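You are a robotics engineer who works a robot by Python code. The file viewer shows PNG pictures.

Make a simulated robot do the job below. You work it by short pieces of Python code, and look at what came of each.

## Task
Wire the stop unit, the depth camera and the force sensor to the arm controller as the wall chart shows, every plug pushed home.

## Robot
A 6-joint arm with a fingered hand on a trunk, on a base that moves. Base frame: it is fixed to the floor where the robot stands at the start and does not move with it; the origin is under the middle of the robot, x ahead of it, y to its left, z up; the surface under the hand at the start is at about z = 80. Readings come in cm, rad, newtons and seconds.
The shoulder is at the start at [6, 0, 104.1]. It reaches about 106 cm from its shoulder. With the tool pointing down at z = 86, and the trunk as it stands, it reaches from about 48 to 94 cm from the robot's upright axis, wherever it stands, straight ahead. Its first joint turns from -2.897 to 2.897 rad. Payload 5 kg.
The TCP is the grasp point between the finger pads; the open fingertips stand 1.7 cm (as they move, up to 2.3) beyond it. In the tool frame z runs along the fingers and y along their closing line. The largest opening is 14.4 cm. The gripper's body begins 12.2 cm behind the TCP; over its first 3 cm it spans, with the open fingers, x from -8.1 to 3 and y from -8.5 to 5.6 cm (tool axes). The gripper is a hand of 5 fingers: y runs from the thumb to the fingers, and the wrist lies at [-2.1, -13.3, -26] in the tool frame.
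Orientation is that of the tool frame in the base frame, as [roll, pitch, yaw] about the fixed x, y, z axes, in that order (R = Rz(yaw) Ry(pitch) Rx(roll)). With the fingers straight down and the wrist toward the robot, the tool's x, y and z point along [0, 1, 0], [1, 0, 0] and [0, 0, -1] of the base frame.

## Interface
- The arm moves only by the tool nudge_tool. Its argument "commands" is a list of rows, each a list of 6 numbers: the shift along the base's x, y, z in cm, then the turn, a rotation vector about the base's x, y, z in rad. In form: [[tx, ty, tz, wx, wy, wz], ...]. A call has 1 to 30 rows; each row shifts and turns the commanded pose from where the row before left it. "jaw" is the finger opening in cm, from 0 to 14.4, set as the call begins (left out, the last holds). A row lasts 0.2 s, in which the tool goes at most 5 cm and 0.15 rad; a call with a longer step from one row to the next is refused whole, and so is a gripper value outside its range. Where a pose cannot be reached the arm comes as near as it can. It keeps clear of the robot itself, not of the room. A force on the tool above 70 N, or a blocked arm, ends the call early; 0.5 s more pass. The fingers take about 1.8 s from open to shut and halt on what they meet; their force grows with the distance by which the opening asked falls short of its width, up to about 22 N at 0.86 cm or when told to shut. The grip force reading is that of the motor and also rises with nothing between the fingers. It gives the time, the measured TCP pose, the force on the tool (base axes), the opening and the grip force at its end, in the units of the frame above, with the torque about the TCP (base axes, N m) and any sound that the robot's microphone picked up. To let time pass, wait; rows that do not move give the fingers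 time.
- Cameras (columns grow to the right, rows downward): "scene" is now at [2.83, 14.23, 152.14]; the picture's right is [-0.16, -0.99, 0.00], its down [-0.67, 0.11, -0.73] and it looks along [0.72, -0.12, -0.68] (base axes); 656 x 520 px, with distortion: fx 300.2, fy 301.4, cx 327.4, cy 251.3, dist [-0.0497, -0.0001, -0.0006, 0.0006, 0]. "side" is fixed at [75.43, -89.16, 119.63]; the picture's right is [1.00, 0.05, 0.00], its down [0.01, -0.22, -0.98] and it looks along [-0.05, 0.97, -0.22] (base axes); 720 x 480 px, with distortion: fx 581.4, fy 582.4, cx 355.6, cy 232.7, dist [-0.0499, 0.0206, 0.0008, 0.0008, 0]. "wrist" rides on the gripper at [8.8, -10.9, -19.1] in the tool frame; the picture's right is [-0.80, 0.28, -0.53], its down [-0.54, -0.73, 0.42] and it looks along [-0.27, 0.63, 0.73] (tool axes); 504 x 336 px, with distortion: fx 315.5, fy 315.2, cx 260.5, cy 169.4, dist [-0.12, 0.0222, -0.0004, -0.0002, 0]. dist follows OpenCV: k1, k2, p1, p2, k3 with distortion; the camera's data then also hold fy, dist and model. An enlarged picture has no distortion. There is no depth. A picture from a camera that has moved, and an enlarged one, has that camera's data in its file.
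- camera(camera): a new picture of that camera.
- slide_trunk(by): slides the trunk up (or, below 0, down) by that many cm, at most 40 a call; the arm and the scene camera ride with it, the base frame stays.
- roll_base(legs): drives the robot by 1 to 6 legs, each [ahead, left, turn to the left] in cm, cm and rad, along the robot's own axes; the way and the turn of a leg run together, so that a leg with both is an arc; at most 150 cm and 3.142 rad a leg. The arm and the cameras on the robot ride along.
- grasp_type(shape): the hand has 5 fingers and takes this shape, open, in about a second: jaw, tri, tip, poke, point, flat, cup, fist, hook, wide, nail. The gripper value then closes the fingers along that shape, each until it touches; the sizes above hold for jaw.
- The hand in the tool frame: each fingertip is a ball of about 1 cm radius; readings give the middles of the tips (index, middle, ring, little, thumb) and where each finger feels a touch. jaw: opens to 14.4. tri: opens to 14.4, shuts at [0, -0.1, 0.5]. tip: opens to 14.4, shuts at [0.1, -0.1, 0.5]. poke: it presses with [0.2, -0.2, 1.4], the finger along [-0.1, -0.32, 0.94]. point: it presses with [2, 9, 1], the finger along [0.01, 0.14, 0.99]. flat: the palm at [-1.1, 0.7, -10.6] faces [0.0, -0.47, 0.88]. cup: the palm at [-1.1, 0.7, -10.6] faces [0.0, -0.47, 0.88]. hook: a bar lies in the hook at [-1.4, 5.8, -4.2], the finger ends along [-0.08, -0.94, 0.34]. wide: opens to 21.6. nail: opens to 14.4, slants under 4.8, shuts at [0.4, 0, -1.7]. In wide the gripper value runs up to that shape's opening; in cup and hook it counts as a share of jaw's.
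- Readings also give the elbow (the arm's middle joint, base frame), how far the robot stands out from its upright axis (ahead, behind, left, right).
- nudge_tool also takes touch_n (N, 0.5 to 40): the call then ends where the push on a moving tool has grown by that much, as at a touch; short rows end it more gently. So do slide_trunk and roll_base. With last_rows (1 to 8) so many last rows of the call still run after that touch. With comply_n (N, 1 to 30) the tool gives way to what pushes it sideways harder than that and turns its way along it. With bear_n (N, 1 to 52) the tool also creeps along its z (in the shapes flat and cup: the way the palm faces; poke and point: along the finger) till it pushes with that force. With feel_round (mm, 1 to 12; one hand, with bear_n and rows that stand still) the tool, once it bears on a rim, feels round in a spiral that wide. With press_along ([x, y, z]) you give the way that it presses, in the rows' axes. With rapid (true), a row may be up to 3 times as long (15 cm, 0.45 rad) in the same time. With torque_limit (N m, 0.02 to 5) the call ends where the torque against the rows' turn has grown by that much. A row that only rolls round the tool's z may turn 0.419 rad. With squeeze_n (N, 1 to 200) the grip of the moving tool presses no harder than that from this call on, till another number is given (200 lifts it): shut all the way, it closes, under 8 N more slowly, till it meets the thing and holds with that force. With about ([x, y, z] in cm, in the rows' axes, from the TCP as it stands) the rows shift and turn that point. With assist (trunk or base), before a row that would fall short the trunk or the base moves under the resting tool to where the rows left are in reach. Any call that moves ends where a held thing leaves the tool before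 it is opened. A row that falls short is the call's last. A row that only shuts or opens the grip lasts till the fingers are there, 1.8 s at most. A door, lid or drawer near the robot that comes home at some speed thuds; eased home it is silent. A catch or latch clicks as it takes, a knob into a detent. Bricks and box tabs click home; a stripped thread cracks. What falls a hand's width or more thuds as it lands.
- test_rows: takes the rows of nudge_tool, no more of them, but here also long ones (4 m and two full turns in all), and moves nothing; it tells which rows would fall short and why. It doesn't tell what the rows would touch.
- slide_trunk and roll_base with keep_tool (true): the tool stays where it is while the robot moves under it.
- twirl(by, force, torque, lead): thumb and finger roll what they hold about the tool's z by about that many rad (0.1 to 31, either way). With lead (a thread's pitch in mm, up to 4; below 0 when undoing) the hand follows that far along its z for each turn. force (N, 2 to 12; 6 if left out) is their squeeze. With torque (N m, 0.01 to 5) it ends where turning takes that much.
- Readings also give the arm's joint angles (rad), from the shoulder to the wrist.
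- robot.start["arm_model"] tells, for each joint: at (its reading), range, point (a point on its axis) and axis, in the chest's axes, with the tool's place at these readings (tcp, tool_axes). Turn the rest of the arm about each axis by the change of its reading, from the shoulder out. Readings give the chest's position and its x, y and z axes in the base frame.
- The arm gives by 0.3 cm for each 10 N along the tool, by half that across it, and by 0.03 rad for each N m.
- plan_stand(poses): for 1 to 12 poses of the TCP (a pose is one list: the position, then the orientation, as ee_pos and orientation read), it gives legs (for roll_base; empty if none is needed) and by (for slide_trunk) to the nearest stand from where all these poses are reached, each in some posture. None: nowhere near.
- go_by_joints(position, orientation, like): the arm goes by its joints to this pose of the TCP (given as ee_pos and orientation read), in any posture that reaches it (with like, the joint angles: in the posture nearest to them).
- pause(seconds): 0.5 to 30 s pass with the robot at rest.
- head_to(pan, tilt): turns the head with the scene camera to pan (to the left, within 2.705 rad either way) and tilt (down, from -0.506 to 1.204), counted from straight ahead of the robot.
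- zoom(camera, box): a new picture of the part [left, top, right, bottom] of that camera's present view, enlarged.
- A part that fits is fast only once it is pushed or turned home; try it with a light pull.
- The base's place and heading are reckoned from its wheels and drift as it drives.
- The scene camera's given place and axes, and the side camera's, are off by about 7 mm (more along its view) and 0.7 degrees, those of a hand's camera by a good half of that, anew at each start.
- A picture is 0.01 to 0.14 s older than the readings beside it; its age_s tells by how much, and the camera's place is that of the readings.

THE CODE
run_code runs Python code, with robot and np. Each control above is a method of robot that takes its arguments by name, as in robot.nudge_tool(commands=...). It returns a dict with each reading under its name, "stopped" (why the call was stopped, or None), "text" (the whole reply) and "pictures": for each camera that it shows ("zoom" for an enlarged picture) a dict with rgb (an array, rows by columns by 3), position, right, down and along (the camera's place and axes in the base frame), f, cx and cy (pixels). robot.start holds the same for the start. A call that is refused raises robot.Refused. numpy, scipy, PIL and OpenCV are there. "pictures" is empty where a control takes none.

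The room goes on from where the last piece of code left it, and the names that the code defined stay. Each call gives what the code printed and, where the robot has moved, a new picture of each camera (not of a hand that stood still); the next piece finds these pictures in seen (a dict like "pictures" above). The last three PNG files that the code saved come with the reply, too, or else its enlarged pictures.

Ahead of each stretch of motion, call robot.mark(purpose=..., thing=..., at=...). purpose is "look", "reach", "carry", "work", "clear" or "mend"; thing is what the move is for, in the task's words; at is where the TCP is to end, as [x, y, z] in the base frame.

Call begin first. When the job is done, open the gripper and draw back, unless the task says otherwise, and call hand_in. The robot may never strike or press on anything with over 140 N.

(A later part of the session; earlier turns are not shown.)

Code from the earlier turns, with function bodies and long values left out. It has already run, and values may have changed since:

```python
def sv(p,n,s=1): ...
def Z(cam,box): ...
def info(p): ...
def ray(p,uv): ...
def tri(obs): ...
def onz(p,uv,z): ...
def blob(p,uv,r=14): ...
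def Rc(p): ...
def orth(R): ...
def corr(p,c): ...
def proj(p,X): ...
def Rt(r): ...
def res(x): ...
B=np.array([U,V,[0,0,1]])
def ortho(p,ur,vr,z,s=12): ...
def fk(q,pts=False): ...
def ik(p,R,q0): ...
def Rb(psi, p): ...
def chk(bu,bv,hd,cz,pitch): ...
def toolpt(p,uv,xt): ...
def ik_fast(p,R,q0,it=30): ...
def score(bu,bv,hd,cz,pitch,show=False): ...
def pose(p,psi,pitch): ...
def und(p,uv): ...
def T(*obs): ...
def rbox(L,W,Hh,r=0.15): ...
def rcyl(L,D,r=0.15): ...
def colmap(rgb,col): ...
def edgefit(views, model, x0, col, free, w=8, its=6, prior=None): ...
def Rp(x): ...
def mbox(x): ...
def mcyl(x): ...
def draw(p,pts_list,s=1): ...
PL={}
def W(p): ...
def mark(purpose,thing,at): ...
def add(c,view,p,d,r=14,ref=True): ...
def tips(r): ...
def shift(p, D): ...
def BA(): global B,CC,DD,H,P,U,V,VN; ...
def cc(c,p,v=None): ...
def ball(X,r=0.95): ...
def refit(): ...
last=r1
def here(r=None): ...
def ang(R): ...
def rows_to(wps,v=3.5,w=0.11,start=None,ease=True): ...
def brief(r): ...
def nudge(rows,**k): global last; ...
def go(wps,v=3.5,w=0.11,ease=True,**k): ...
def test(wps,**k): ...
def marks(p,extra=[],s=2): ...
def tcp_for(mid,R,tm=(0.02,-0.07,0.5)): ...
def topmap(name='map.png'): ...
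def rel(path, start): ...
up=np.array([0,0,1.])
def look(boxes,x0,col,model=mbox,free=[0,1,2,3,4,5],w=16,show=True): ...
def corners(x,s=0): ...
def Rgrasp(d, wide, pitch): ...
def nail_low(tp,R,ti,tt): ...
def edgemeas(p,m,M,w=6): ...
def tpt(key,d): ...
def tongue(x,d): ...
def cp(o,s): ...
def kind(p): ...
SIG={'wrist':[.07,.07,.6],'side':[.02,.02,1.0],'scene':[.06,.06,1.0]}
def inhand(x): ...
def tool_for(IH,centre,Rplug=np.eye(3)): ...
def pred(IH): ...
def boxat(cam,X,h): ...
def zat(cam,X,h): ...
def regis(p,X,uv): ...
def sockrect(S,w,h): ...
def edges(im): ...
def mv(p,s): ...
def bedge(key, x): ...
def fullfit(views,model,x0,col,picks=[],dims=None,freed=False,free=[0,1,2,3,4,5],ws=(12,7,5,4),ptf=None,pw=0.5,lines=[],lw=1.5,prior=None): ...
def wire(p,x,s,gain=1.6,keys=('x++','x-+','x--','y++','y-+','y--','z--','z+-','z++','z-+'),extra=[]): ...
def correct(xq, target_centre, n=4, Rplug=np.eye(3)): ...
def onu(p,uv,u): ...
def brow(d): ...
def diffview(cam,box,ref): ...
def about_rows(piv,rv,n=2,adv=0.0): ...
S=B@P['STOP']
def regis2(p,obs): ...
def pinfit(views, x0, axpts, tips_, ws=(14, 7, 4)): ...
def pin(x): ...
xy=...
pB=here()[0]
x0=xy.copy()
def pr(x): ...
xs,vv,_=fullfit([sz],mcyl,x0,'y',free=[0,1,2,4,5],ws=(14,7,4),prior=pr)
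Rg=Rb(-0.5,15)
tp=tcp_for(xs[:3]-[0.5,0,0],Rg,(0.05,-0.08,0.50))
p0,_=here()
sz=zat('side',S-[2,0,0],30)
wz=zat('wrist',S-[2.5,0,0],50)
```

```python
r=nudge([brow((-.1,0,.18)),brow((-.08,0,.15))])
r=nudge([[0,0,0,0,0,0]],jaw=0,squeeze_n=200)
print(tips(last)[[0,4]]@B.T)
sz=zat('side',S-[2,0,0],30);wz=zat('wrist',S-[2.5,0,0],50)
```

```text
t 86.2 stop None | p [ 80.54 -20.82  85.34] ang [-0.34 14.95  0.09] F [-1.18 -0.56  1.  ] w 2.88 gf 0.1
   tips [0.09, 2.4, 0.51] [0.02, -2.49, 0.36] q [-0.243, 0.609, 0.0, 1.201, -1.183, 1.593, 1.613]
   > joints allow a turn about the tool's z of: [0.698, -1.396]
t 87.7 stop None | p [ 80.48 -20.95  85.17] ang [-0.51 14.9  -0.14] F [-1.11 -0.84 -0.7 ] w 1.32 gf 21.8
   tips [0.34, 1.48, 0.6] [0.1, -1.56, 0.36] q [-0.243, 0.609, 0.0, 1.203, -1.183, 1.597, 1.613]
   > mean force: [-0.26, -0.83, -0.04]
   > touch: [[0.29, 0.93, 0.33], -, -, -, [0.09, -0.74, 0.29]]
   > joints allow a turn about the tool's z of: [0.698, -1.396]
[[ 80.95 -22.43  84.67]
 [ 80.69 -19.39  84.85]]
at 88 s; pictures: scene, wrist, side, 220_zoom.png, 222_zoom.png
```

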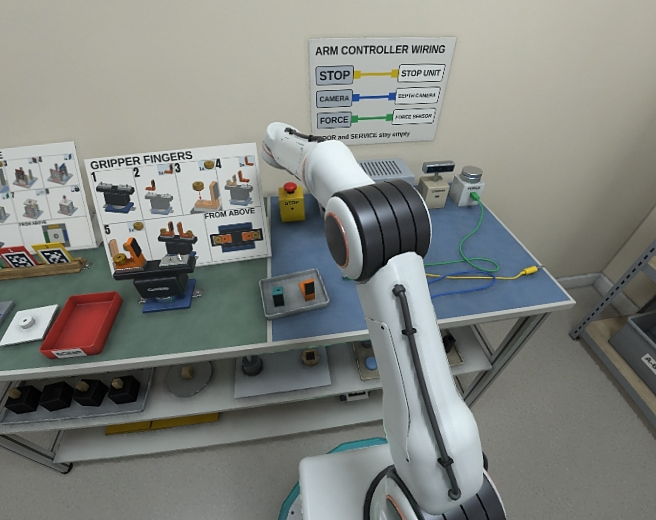

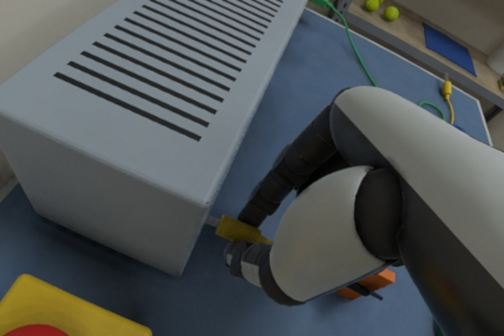

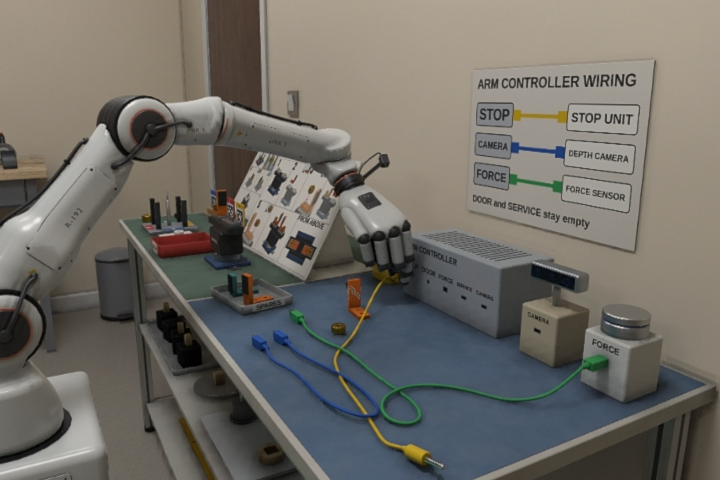

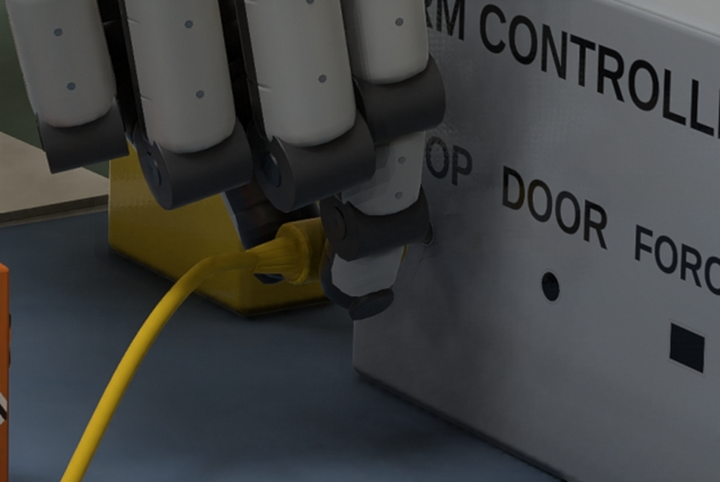

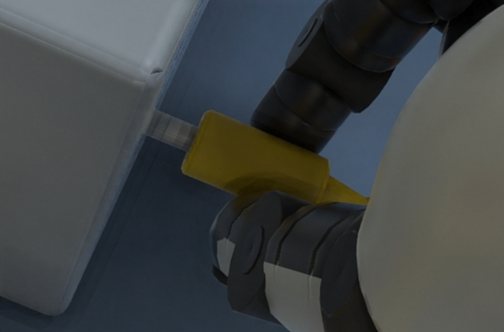

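```python
mark('work','yellow plug into the controller STOP socket',S-[2.4,0,-.3])
pB=here()[0]
r=nudge([brow((.13,0,0))]*13+[brow((0,0,0))]*2,touch_n=22)
print('moved',here()[0]-pB)
sz=zat('side',S-[2,0,0],30);wz=zat('wrist',S-[2,0,0],50)
```

```text
t 91.1 stop None | p [ 81.82 -20.75  85.19] ang [-0.74 14.61 -0.14] F [-16.5   -1.14   1.2 ] w 1.31 gf 22.0
   tips [0.11, 1.55, 0.49] [-0.03, -1.49, 0.31] q [-0.237, 0.663, 0.0, 1.115, -1.19, 1.632, 1.571]
   > mean force: [-13.11, -9.24, 0.1]
   > touch: [[0.07, 0.9, 0.41], -, -, -, [-0.08, -0.75, 0.23]]
   > joints allow a turn about the tool's z of: [0.524, -1.396]
   > heard: snap
moved [1.34 0.2  0.02]
at 91 s; pictures: scene, wrist, side, 226_zoom.png, 228_zoom.png
```

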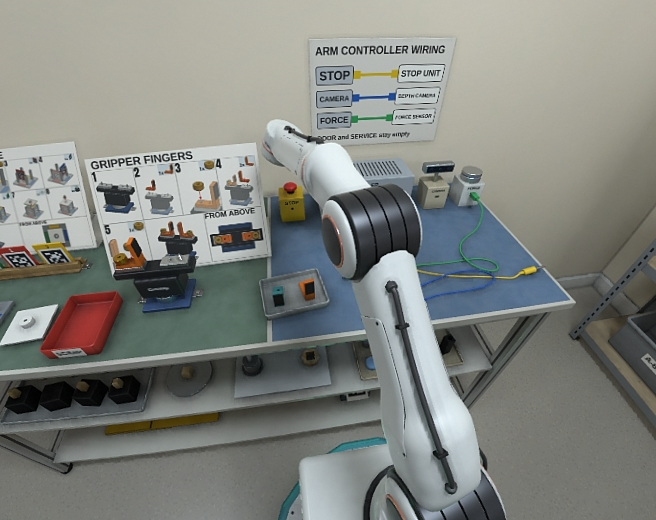

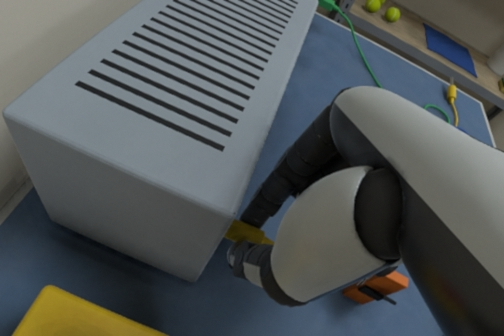

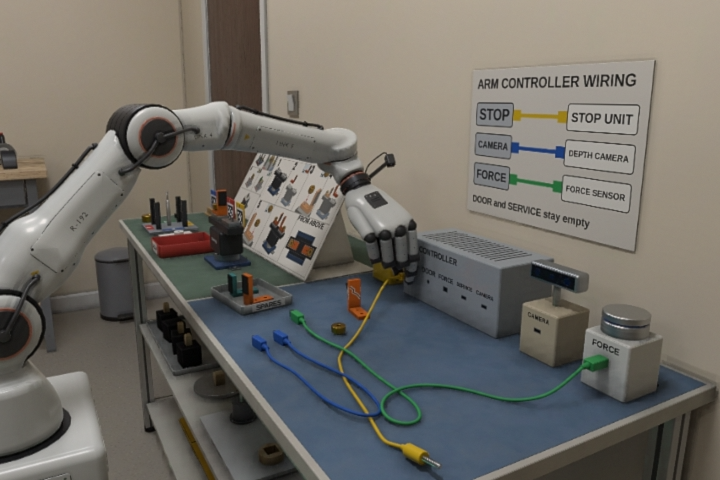

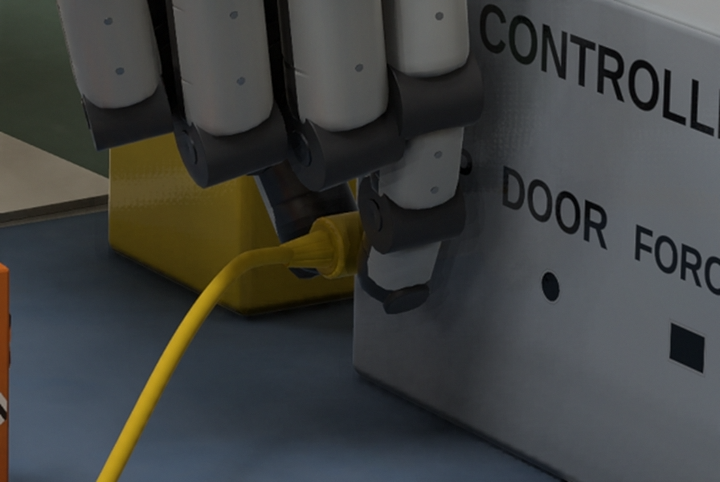

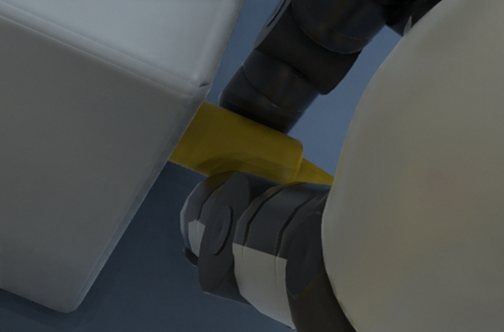

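```python
pB=here()[0]
r=nudge([brow((-.25,0,0))]*3+[brow((0,0,0))]*2)
print('moved',here()[0]-pB)
sz=zat('side',S-[2,0,0],30);wz=zat('wrist',S-[2,0,0],50)
```

```text
t 92.2 stop None | p [ 81.63 -20.72  85.17] ang [-0.35 14.95 -0.09] F [-0.45  0.04  0.1 ] w 1.29 gf 22.1
   tips [0.06, 1.48, 0.52] [0.0, -1.46, 0.28] q [-0.239, 0.644, 0.0, 1.147, -1.187, 1.611, 1.587]
   > mean force: [0.43, 0.19, -0.13]
   > touch: [[0.14, 0.85, 0.43], -, -, -, [0.08, -0.71, 0.27]]
   > joints allow a turn about the tool's z of: [0.524, -1.396]
moved [-0.2   0.03 -0.02]
at 92 s; pictures: scene, wrist, side, 232_zoom.png, 234_zoom.png
```

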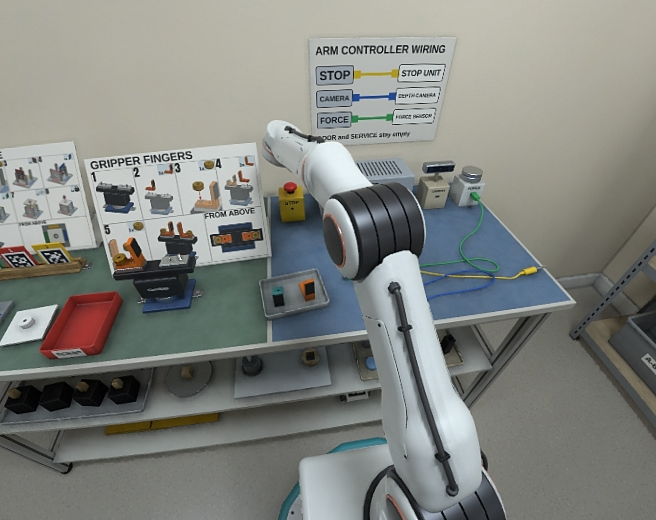

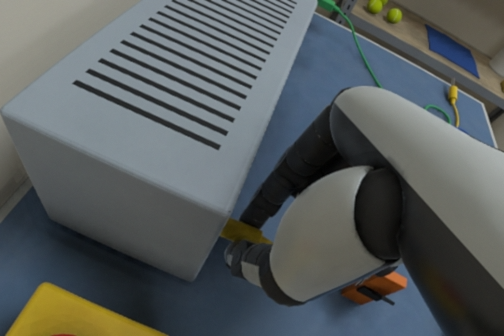

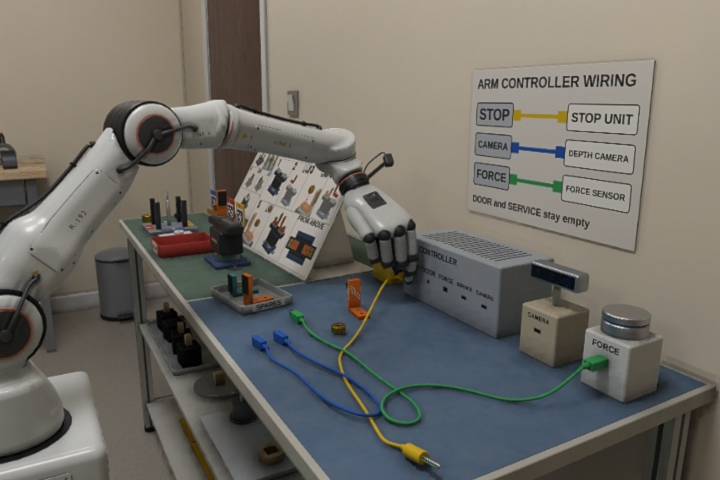

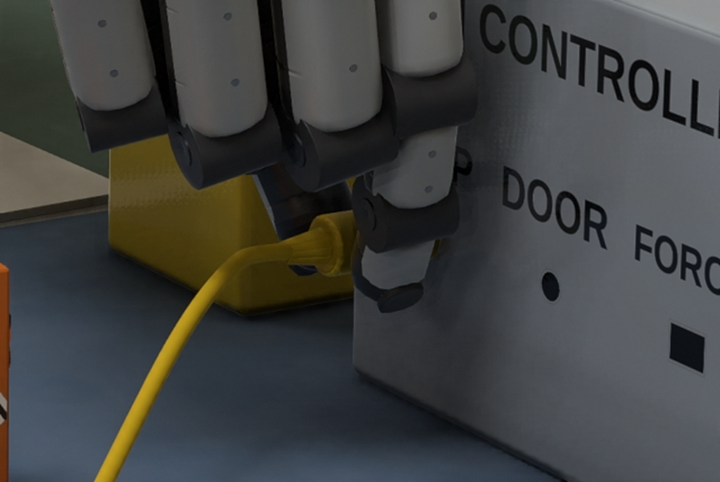

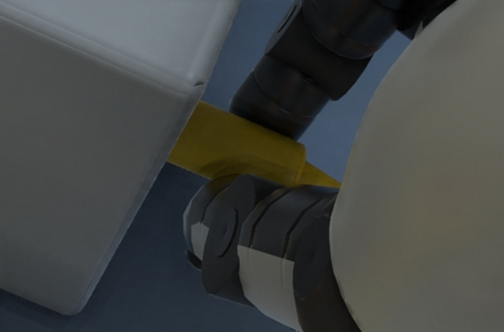

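```python
r=nudge([brow((-.18,0,0))]+[brow((0,0,0))]*2)
sz2=zat('side',S-[2,0,0],30);wz=zat('wrist',S-[2,0,0],50)
x0=xs.copy();x0[0]=S[0]-1.62;x0[3:6]=0
xs,vv,_=fullfit([sz2],mcyl,x0,'y',free=[0,1,2,4,5],ws=(8,4),prior=lambda x:pr(x)+[x[4]/1.])
sv(draw(sz2,[mcyl(x0)],1.5),'a.png');print('gap',S[0]-xs[0]-1.62)
```

```text
t 92.9 stop None | p [ 81.59 -20.75  85.17] ang [-0.27 14.9   0.03] F [3.16 1.09 0.  ] w 1.28 gf 21.6
   tips [0.06, 1.48, 0.52] [0.08, -1.55, 0.42] q [-0.237, 0.639, 0.0, 1.154, -1.185, 1.604, 1.59]
   > mean force: [1.95, 2.96, -0.53]
   > touch: [[0.18, 0.8, 0.41], -, -, -, [0.07, -0.77, 0.24]]
   > joints allow a turn about the tool's z of: [0.524, -1.396]
fit [ 82.09 -20.84  85.05   0.    -0.    -0.     3.25   1.62] sd [0.08 0.05 0.04 1.   1.5 ] 
 shift [-0. -0.  0.] n [1] med 0.0 
gap 0.24062103771283194
at 93 s; pictures: scene, wrist, side, a.png
```

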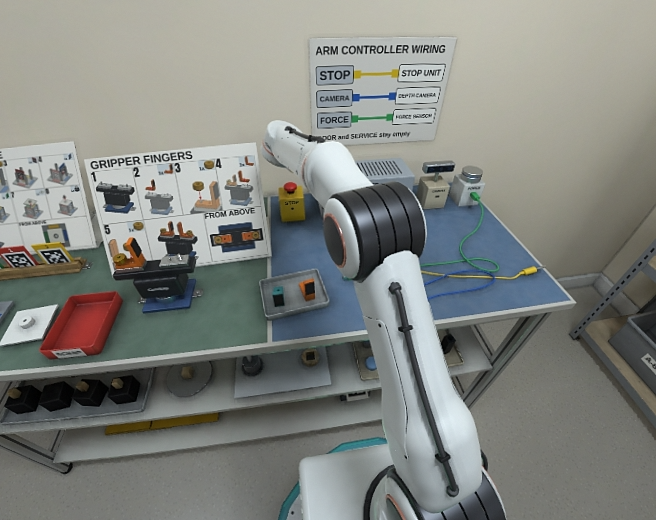

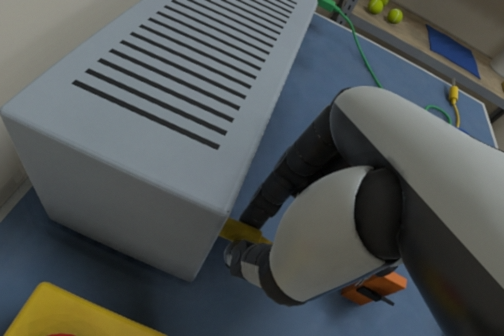

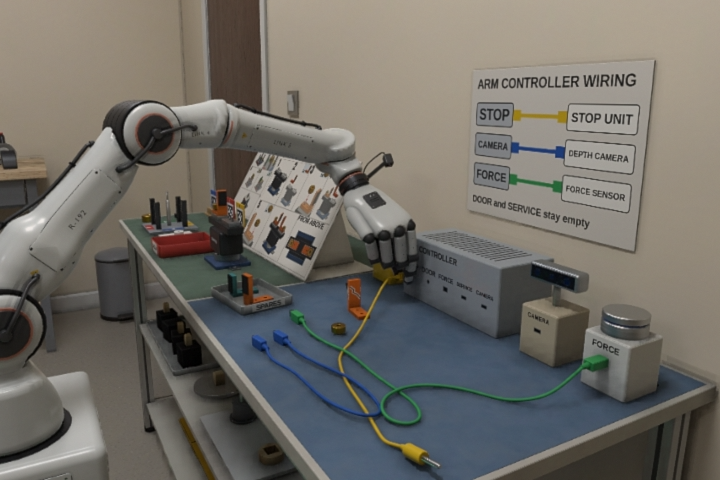

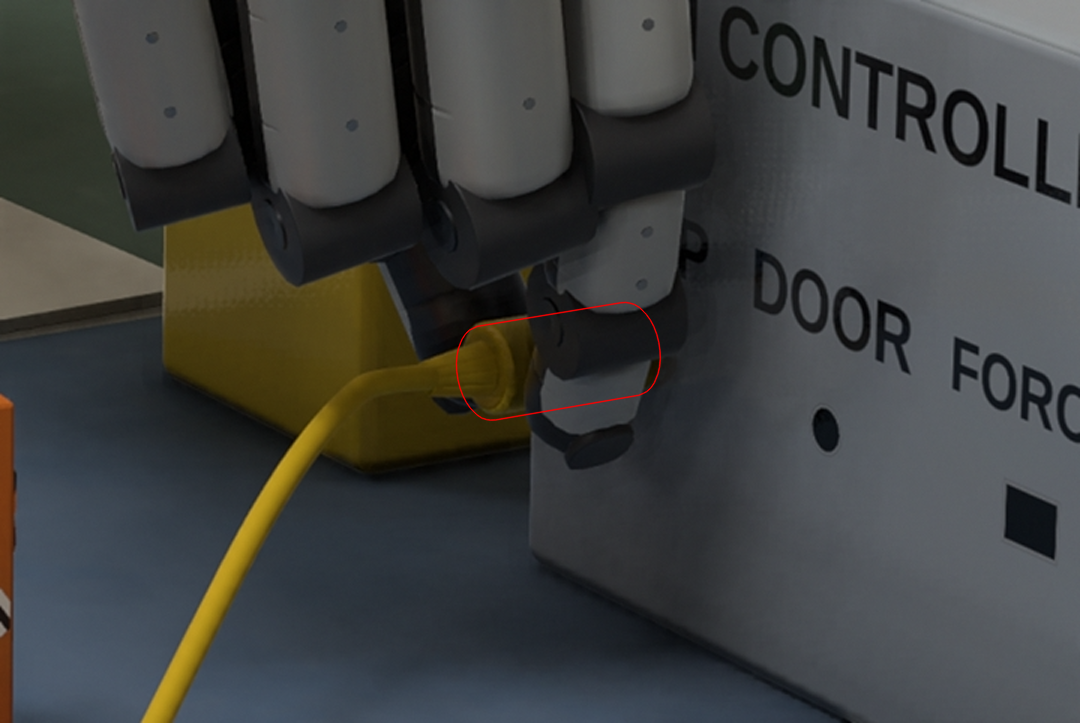

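```python
mark('clear','yellow plug in the controller STOP socket',here()[0]+[-1,0,6])
r=nudge([[0,0,0,0,0,0]],jaw=2.8)
SIG['wrist']=[.07,.07,.6]
x0=PL['G1'].copy();sz=zat('side',x0[:3],30)
x,e,k=edgefit([sz],mbox,x0,'g',[0,1,5],w=20,prior=lambda x:[(x[1]+22.05)/.5]);print(x,e,k)
sv(draw(sz,[mbox(x)],1.5),'a.png');g=x
```

```text
t 95.2 stop None | p [ 81.64 -20.81  85.17] ang [-0.27 14.84  0.03] F [ 0.65 -0.29 -0.9 ] w 2.85 gf 0.0
   tips [-0.06, 2.57, 0.65] [-0.05, -2.57, 0.47] q [-0.237, 0.641, 0.0, 1.152, -1.185, 1.606, 1.588]
   > mean force: [0.48, 0.5, 0.04]
   > joints allow a turn about the tool's z of: [0.524, -1.396]
[ 57.46 -22.03  80.97   0.16   0.2   92.24   3.16   1.37   1.75] 0.2986485736960591 123
at 95 s; pictures: scene, wrist, side, a.png
```

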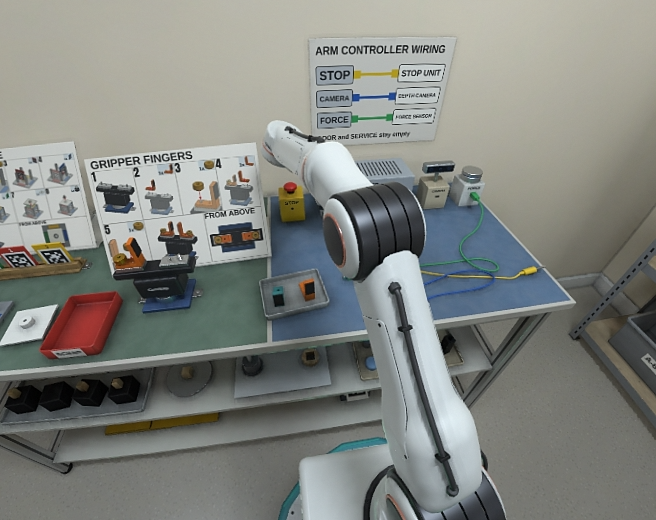

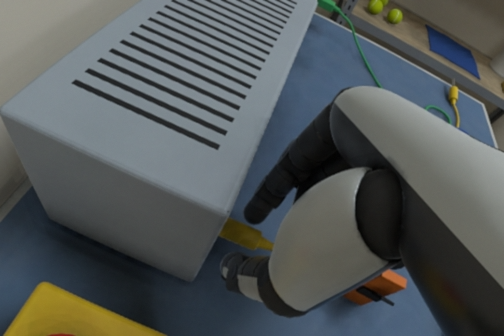

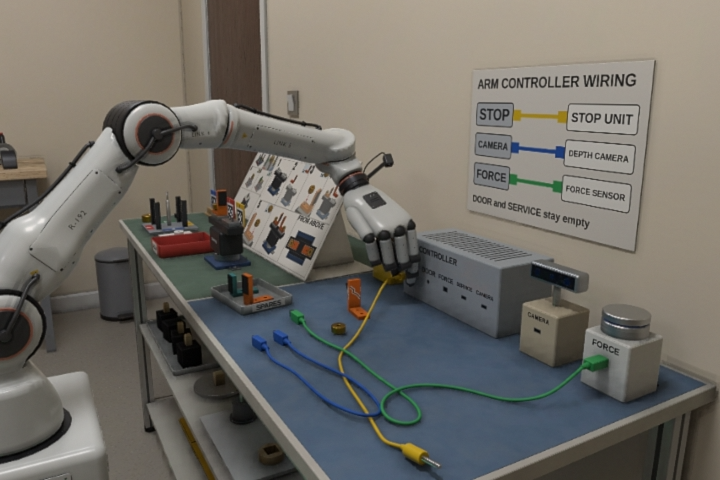

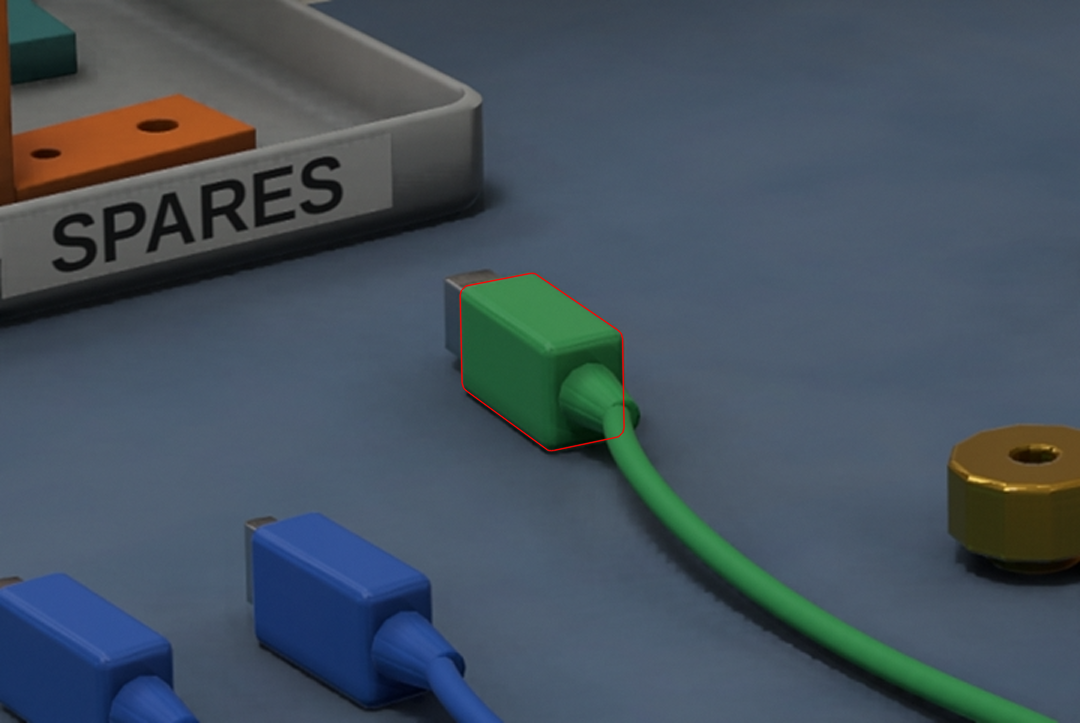

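```python
g=PL['G1'].copy();g[5]=92;Rg=Rb(g[5],12);dG=Rp(g)[:,0];yd=Rg[:,1]
TT=np.array([-0.03,-2.55,0.40]);TI=np.array([0.0,2.45,0.57])
th=g[:3]-0.15*dG-2.05*yd;th[2]=82.15
tp=th-Rg@TT;print(tp)
p0,R0=here()
wps=[(p0+[-0.8,0,3.5],R0),((76,-21,92),Rb(15,14)),((65,-22,92),Rb(62,13)),(tp+[0,0,2.2],Rg)]
test(wps)
mark('reach','green plug (other end)',tp)
r=go(wps,w=0.13);cmd=(tp+[0,0,2.2],Rg);print('meas-cmd',here()[0]-cmd[0])
vs=[zat('wrist',g[:3],55),zat('side',g[:3]+[0,0,1],30),zat('scene',g[:3],25)]
for v_,n in zip(vs,'abc'): sv(marks(v_,[mbox(g)],1.5),n+'.png')
```

```text
[ 57.96 -22.23  82.55]
every row is in reach
fingertips at the last pose, as now bent (base frame): [[62.7, 13.1, 84.2], [61.7, 9.1, 91.4], [62.9, 6.9, 92.0], [63.8, 5.2, 92.7], [58.6, 10.3, 84.5]]
t 100.1 stop None | p [ 57.72 -22.27  84.76] ang [91.91 12.15 -0.2 ] F [-0.05 -0.08 -1.  ] w 2.85 gf 0.1
   tips [0.03, 2.44, 0.6] [-0.05, -2.57, 0.47] q [0.204, -0.178, 0.0, 2.21, 0.407, 0.677, -0.744]
   > joints allow a turn about the tool's z of: [0.0, -1.745]
meas-cmd [-0.25 -0.04  0.01]
at 100 s; pictures: scene, wrist, side, a.png, b.png, c.png
```

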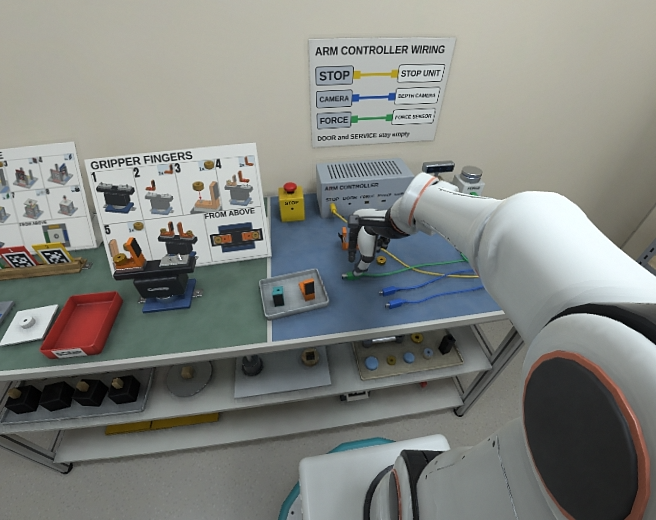

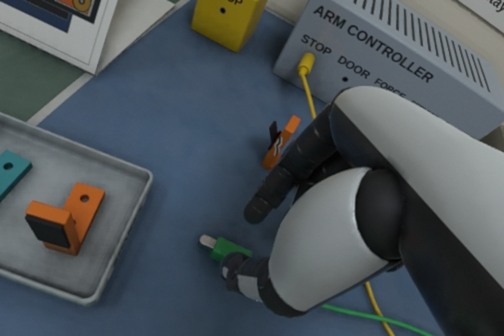

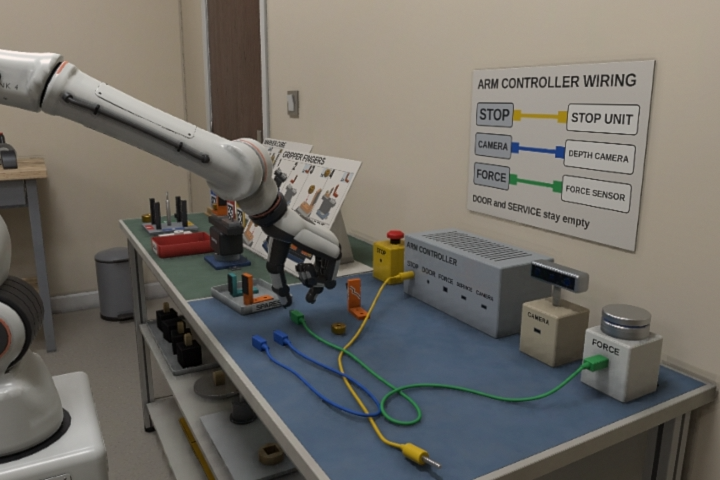

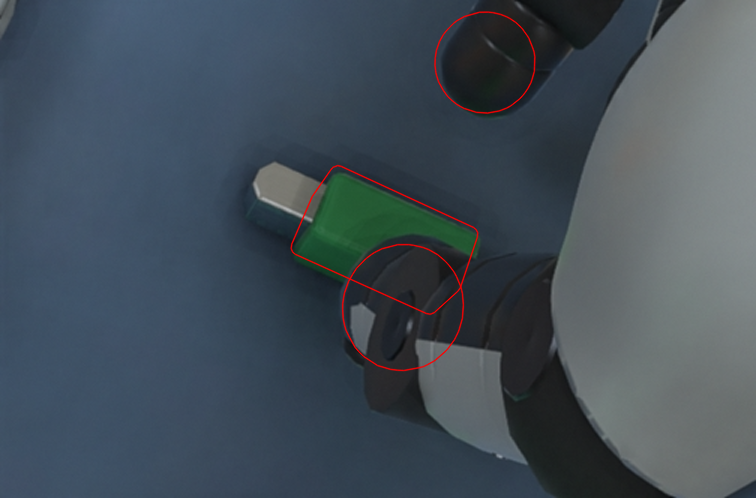

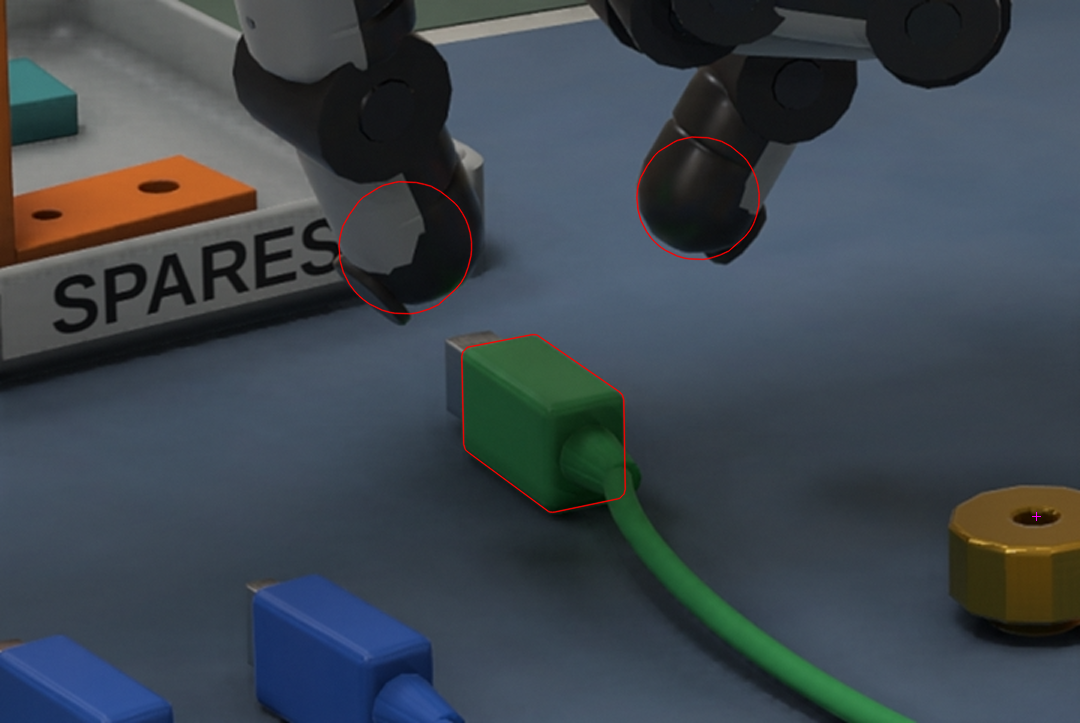

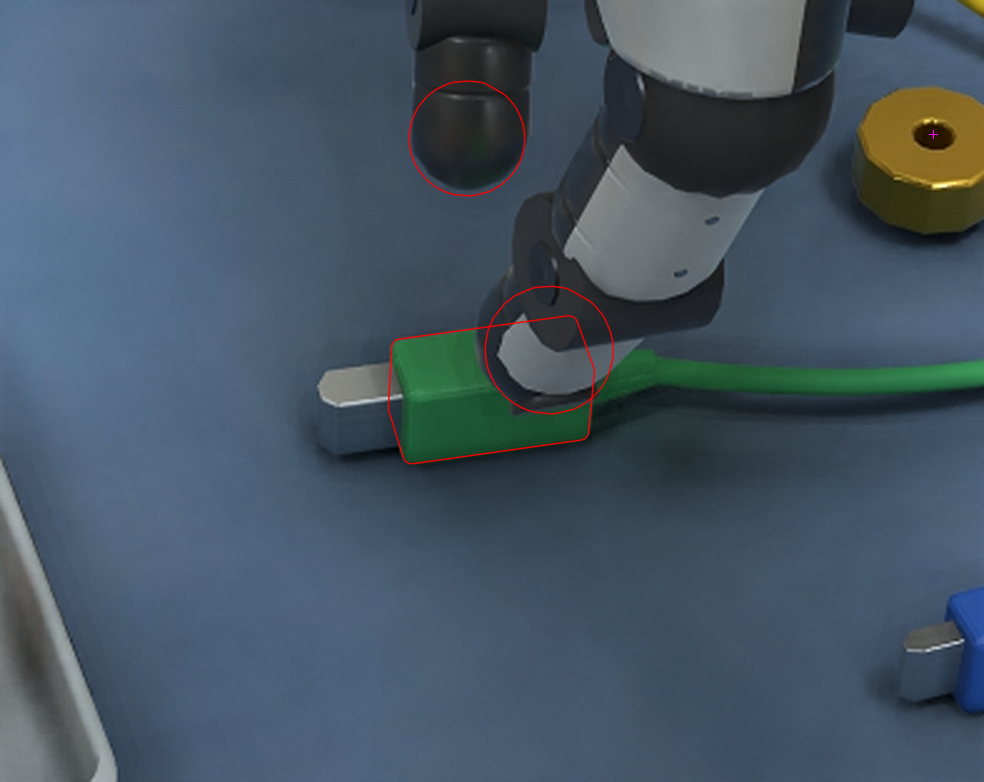

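```python
st=(here()[0]+cmd[0])/2+[0,0,.08]
ramp=[(0.26,.14),(0.6,.36),(0.95,.55),(1.3,.68),(1.65,.76),(2.0,.8),(2.35,.84),(2.7,.86)]
mark('work','green plug (tip it onto its flat side)',tp+2.7*yd+.86*up)
path=[tp+up*a for a in(1.4,.6,.1)]+[tp+a*yd+b*up for a,b in ramp]
r=nudge(rel(path,st));cmd=(path[-1],Rg)
c=g[:3]+[1.5,0,0]
vs=[zat('wrist',c,55),zat('side',c+[0,0,.5],30),zat('scene',c,25)]
```

```text
t 102.8 stop None | p [ 60.63 -22.05  83.38] ang [91.91 12.15 -0.2 ] F [-0.3  -0.29  0.4 ] w 2.86 gf 0.0
   tips [0.03, 2.44, 0.6] [-0.05, -2.57, 0.47] q [0.185, -0.082, 0.0, 2.154, 0.44, 0.628, -0.744]
   > touch: [-, -, -, -, [-0.5, -2.54, 1.54]]
   > joints allow a turn about the tool's z of: [0.0, -1.745]
at 103 s; pictures: scene, wrist, side, 257_zoom.png, 259_zoom.png, 261_zoom.png
```

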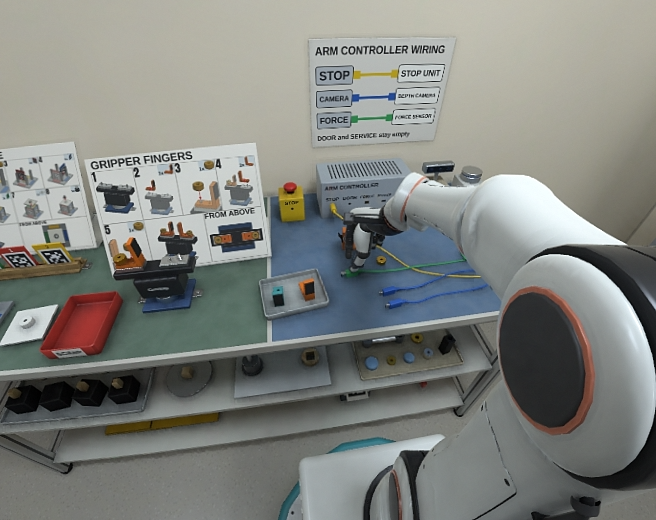

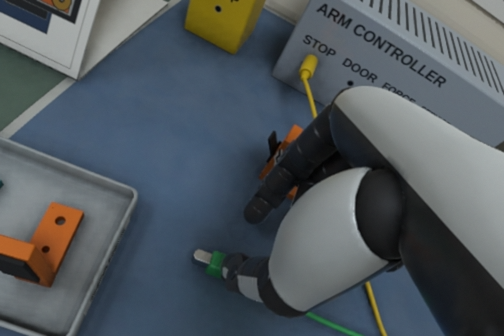

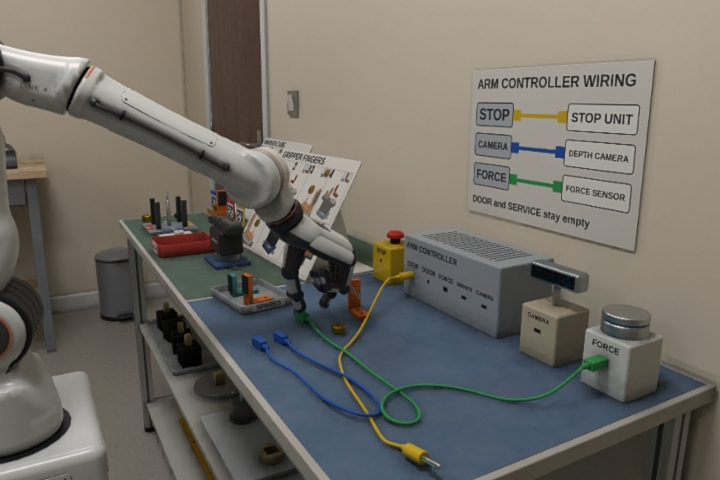

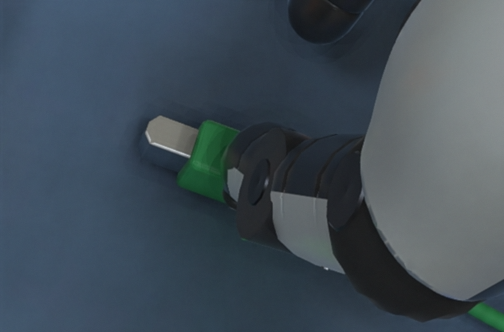

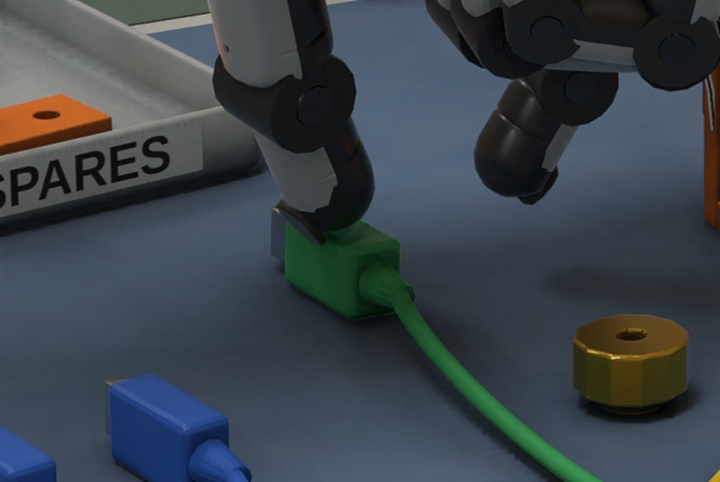

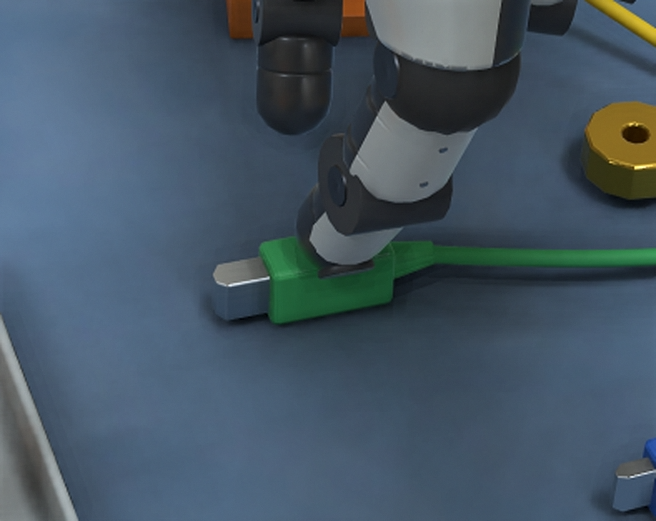

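```python
x0=g.copy();x0[0]+=.9;x0[5]=96
x,vv,_=fullfit(vs,mbox,x0,'g',ws=(20,10,5));g=x
print(corners(x));print(tips(last)[[0,4]]@B.T)
sv(wire(vv[1],x,1.5,1.3,keys=()),'a.png')
sv(Z('side',[240,290,620,480]),'b.png',1.8)
```

```text
fit [ 58.52 -22.04  80.93  -1.23   5.17  91.87   3.16   1.37   1.75] sd [0.04 0.07 0.05 1.79 1.22 1.11] 
 shift [ 0.05  0.    1.14  0.   -0.    7.39 -0.01  0.06  1.8 ] n [54, 55, 66] med 0.44 
[[ 59.23 -22.1   80.07]
 [ 59.18 -21.94  81.82]
 [ 57.86 -22.15  80.04]
 [ 57.82 -21.99  81.79]]
[[ 63.06 -21.81  82.79]
 [ 58.05 -22.09  82.92]]
at 103 s; pictures: a.png, b.png
```

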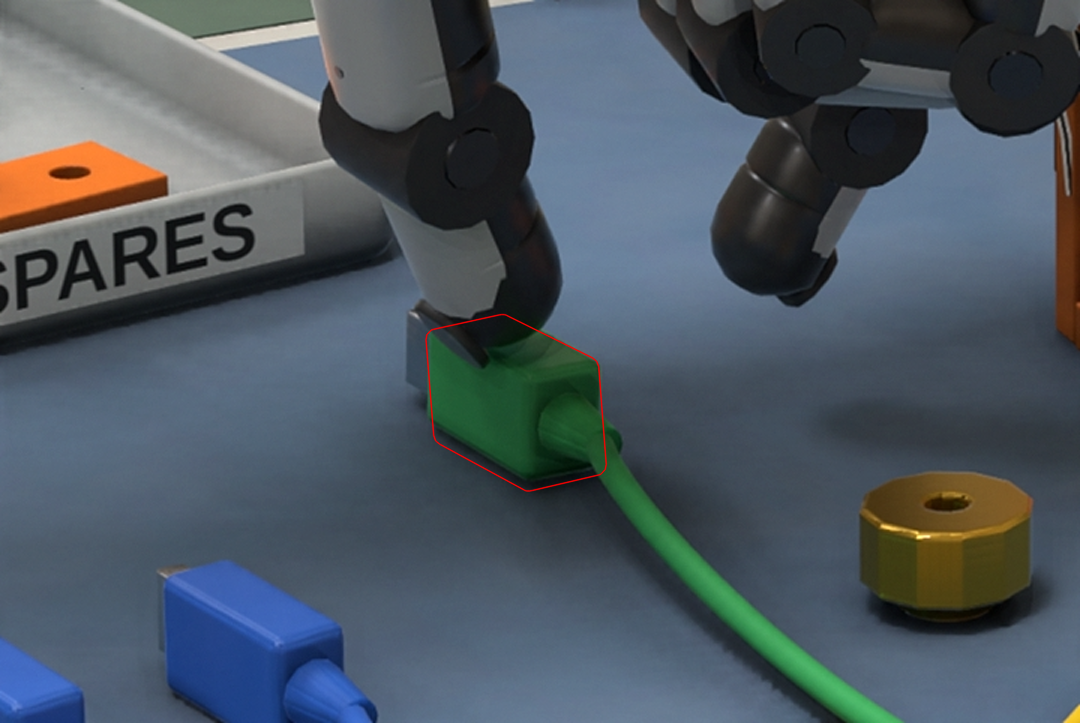

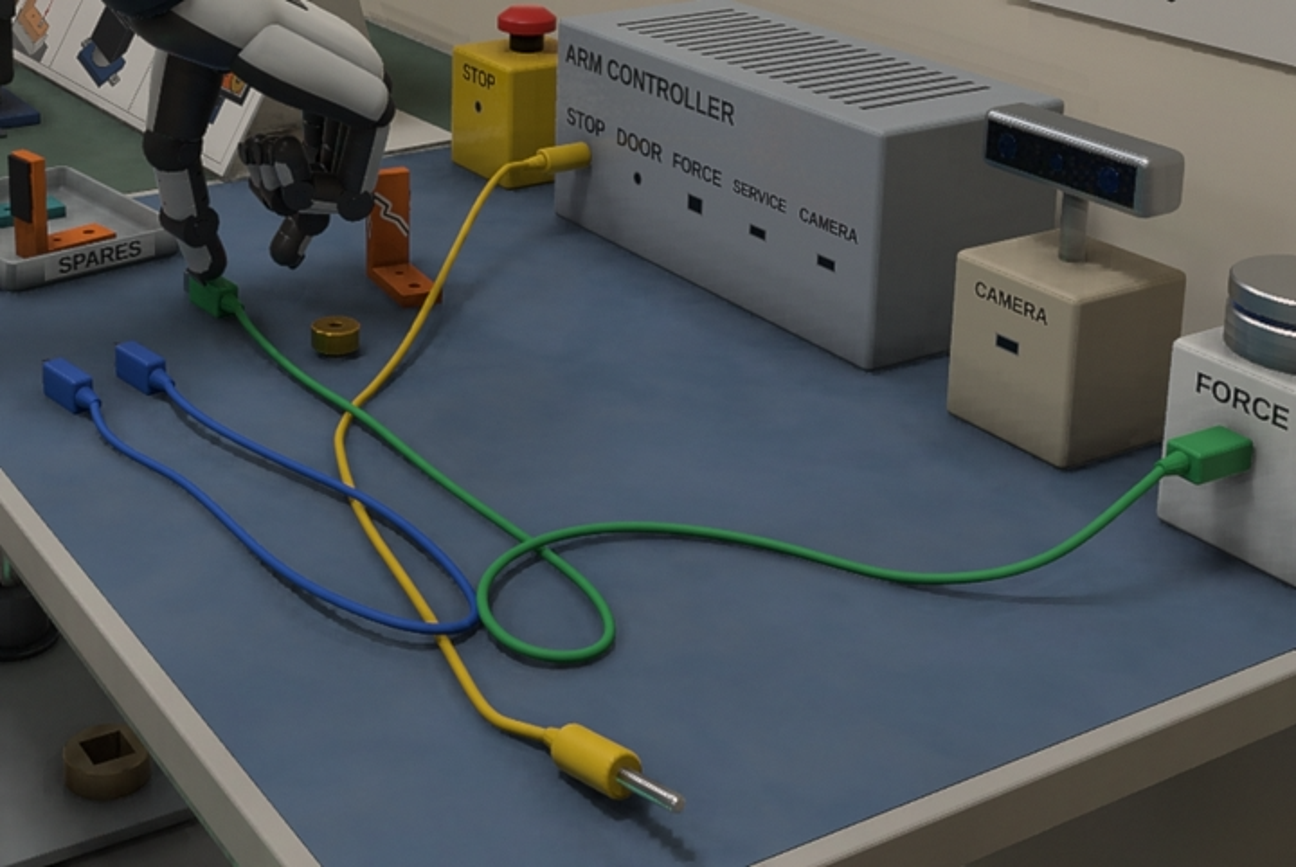

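```python
SIG['side']=[.02,.02,.3];SIG['scene']=[.06,.06,.3];SIG['wrist']=[.07,.07,.25]
x0=PL['G1'].copy();x0[:3]=[58.5,-22.0,80.97];x0[3:6]=[0,0,96]
x,vv,_=fullfit(vs,mbox,x0,'g',ws=(10,6,4),free=[0,1,5]);x,vv,_=fullfit(vs,mbox,x,'g',ws=(5,4));g=x
print(corners(x))
sv(wire(vv[1],x,1.5,1.3,keys=(),extra=[ball(tips(last)[4],1.0),ball(tips(last)[0],.95)]),'a.png')
sv(wire(vv[2],x,1.5,1.3,keys=(),extra=[ball(tips(last)[4],1.0)]),'b.png')
```

```text
fit [ 58.51 -21.95  80.97   0.     0.    95.8    3.16   1.37   1.75] sd [0.04 0.07 0.37] 
 shift [-0.05 -0.01  0.77  0.    0.03  0.1  -0.03  0.03  0.82] n [49, 50, 60] med 0.22 
fit [ 58.5  -21.94  81.01   3.87   1.17  94.92   3.16   1.37   1.75] sd [0.04 0.06 0.04 1.1  0.66 0.47] 
 shift [ 0.    0.   -0.06 -0.   -0.    0.15  0.01  0.    0.26] n [52, 51, 61] med 0.19 
[[ 59.12 -21.91  80.09]
 [ 59.23 -21.86  81.83]
 [ 57.76 -22.02  80.18]
 [ 57.87 -21.98  81.93]]
at 103 s; pictures: a.png, b.png
```

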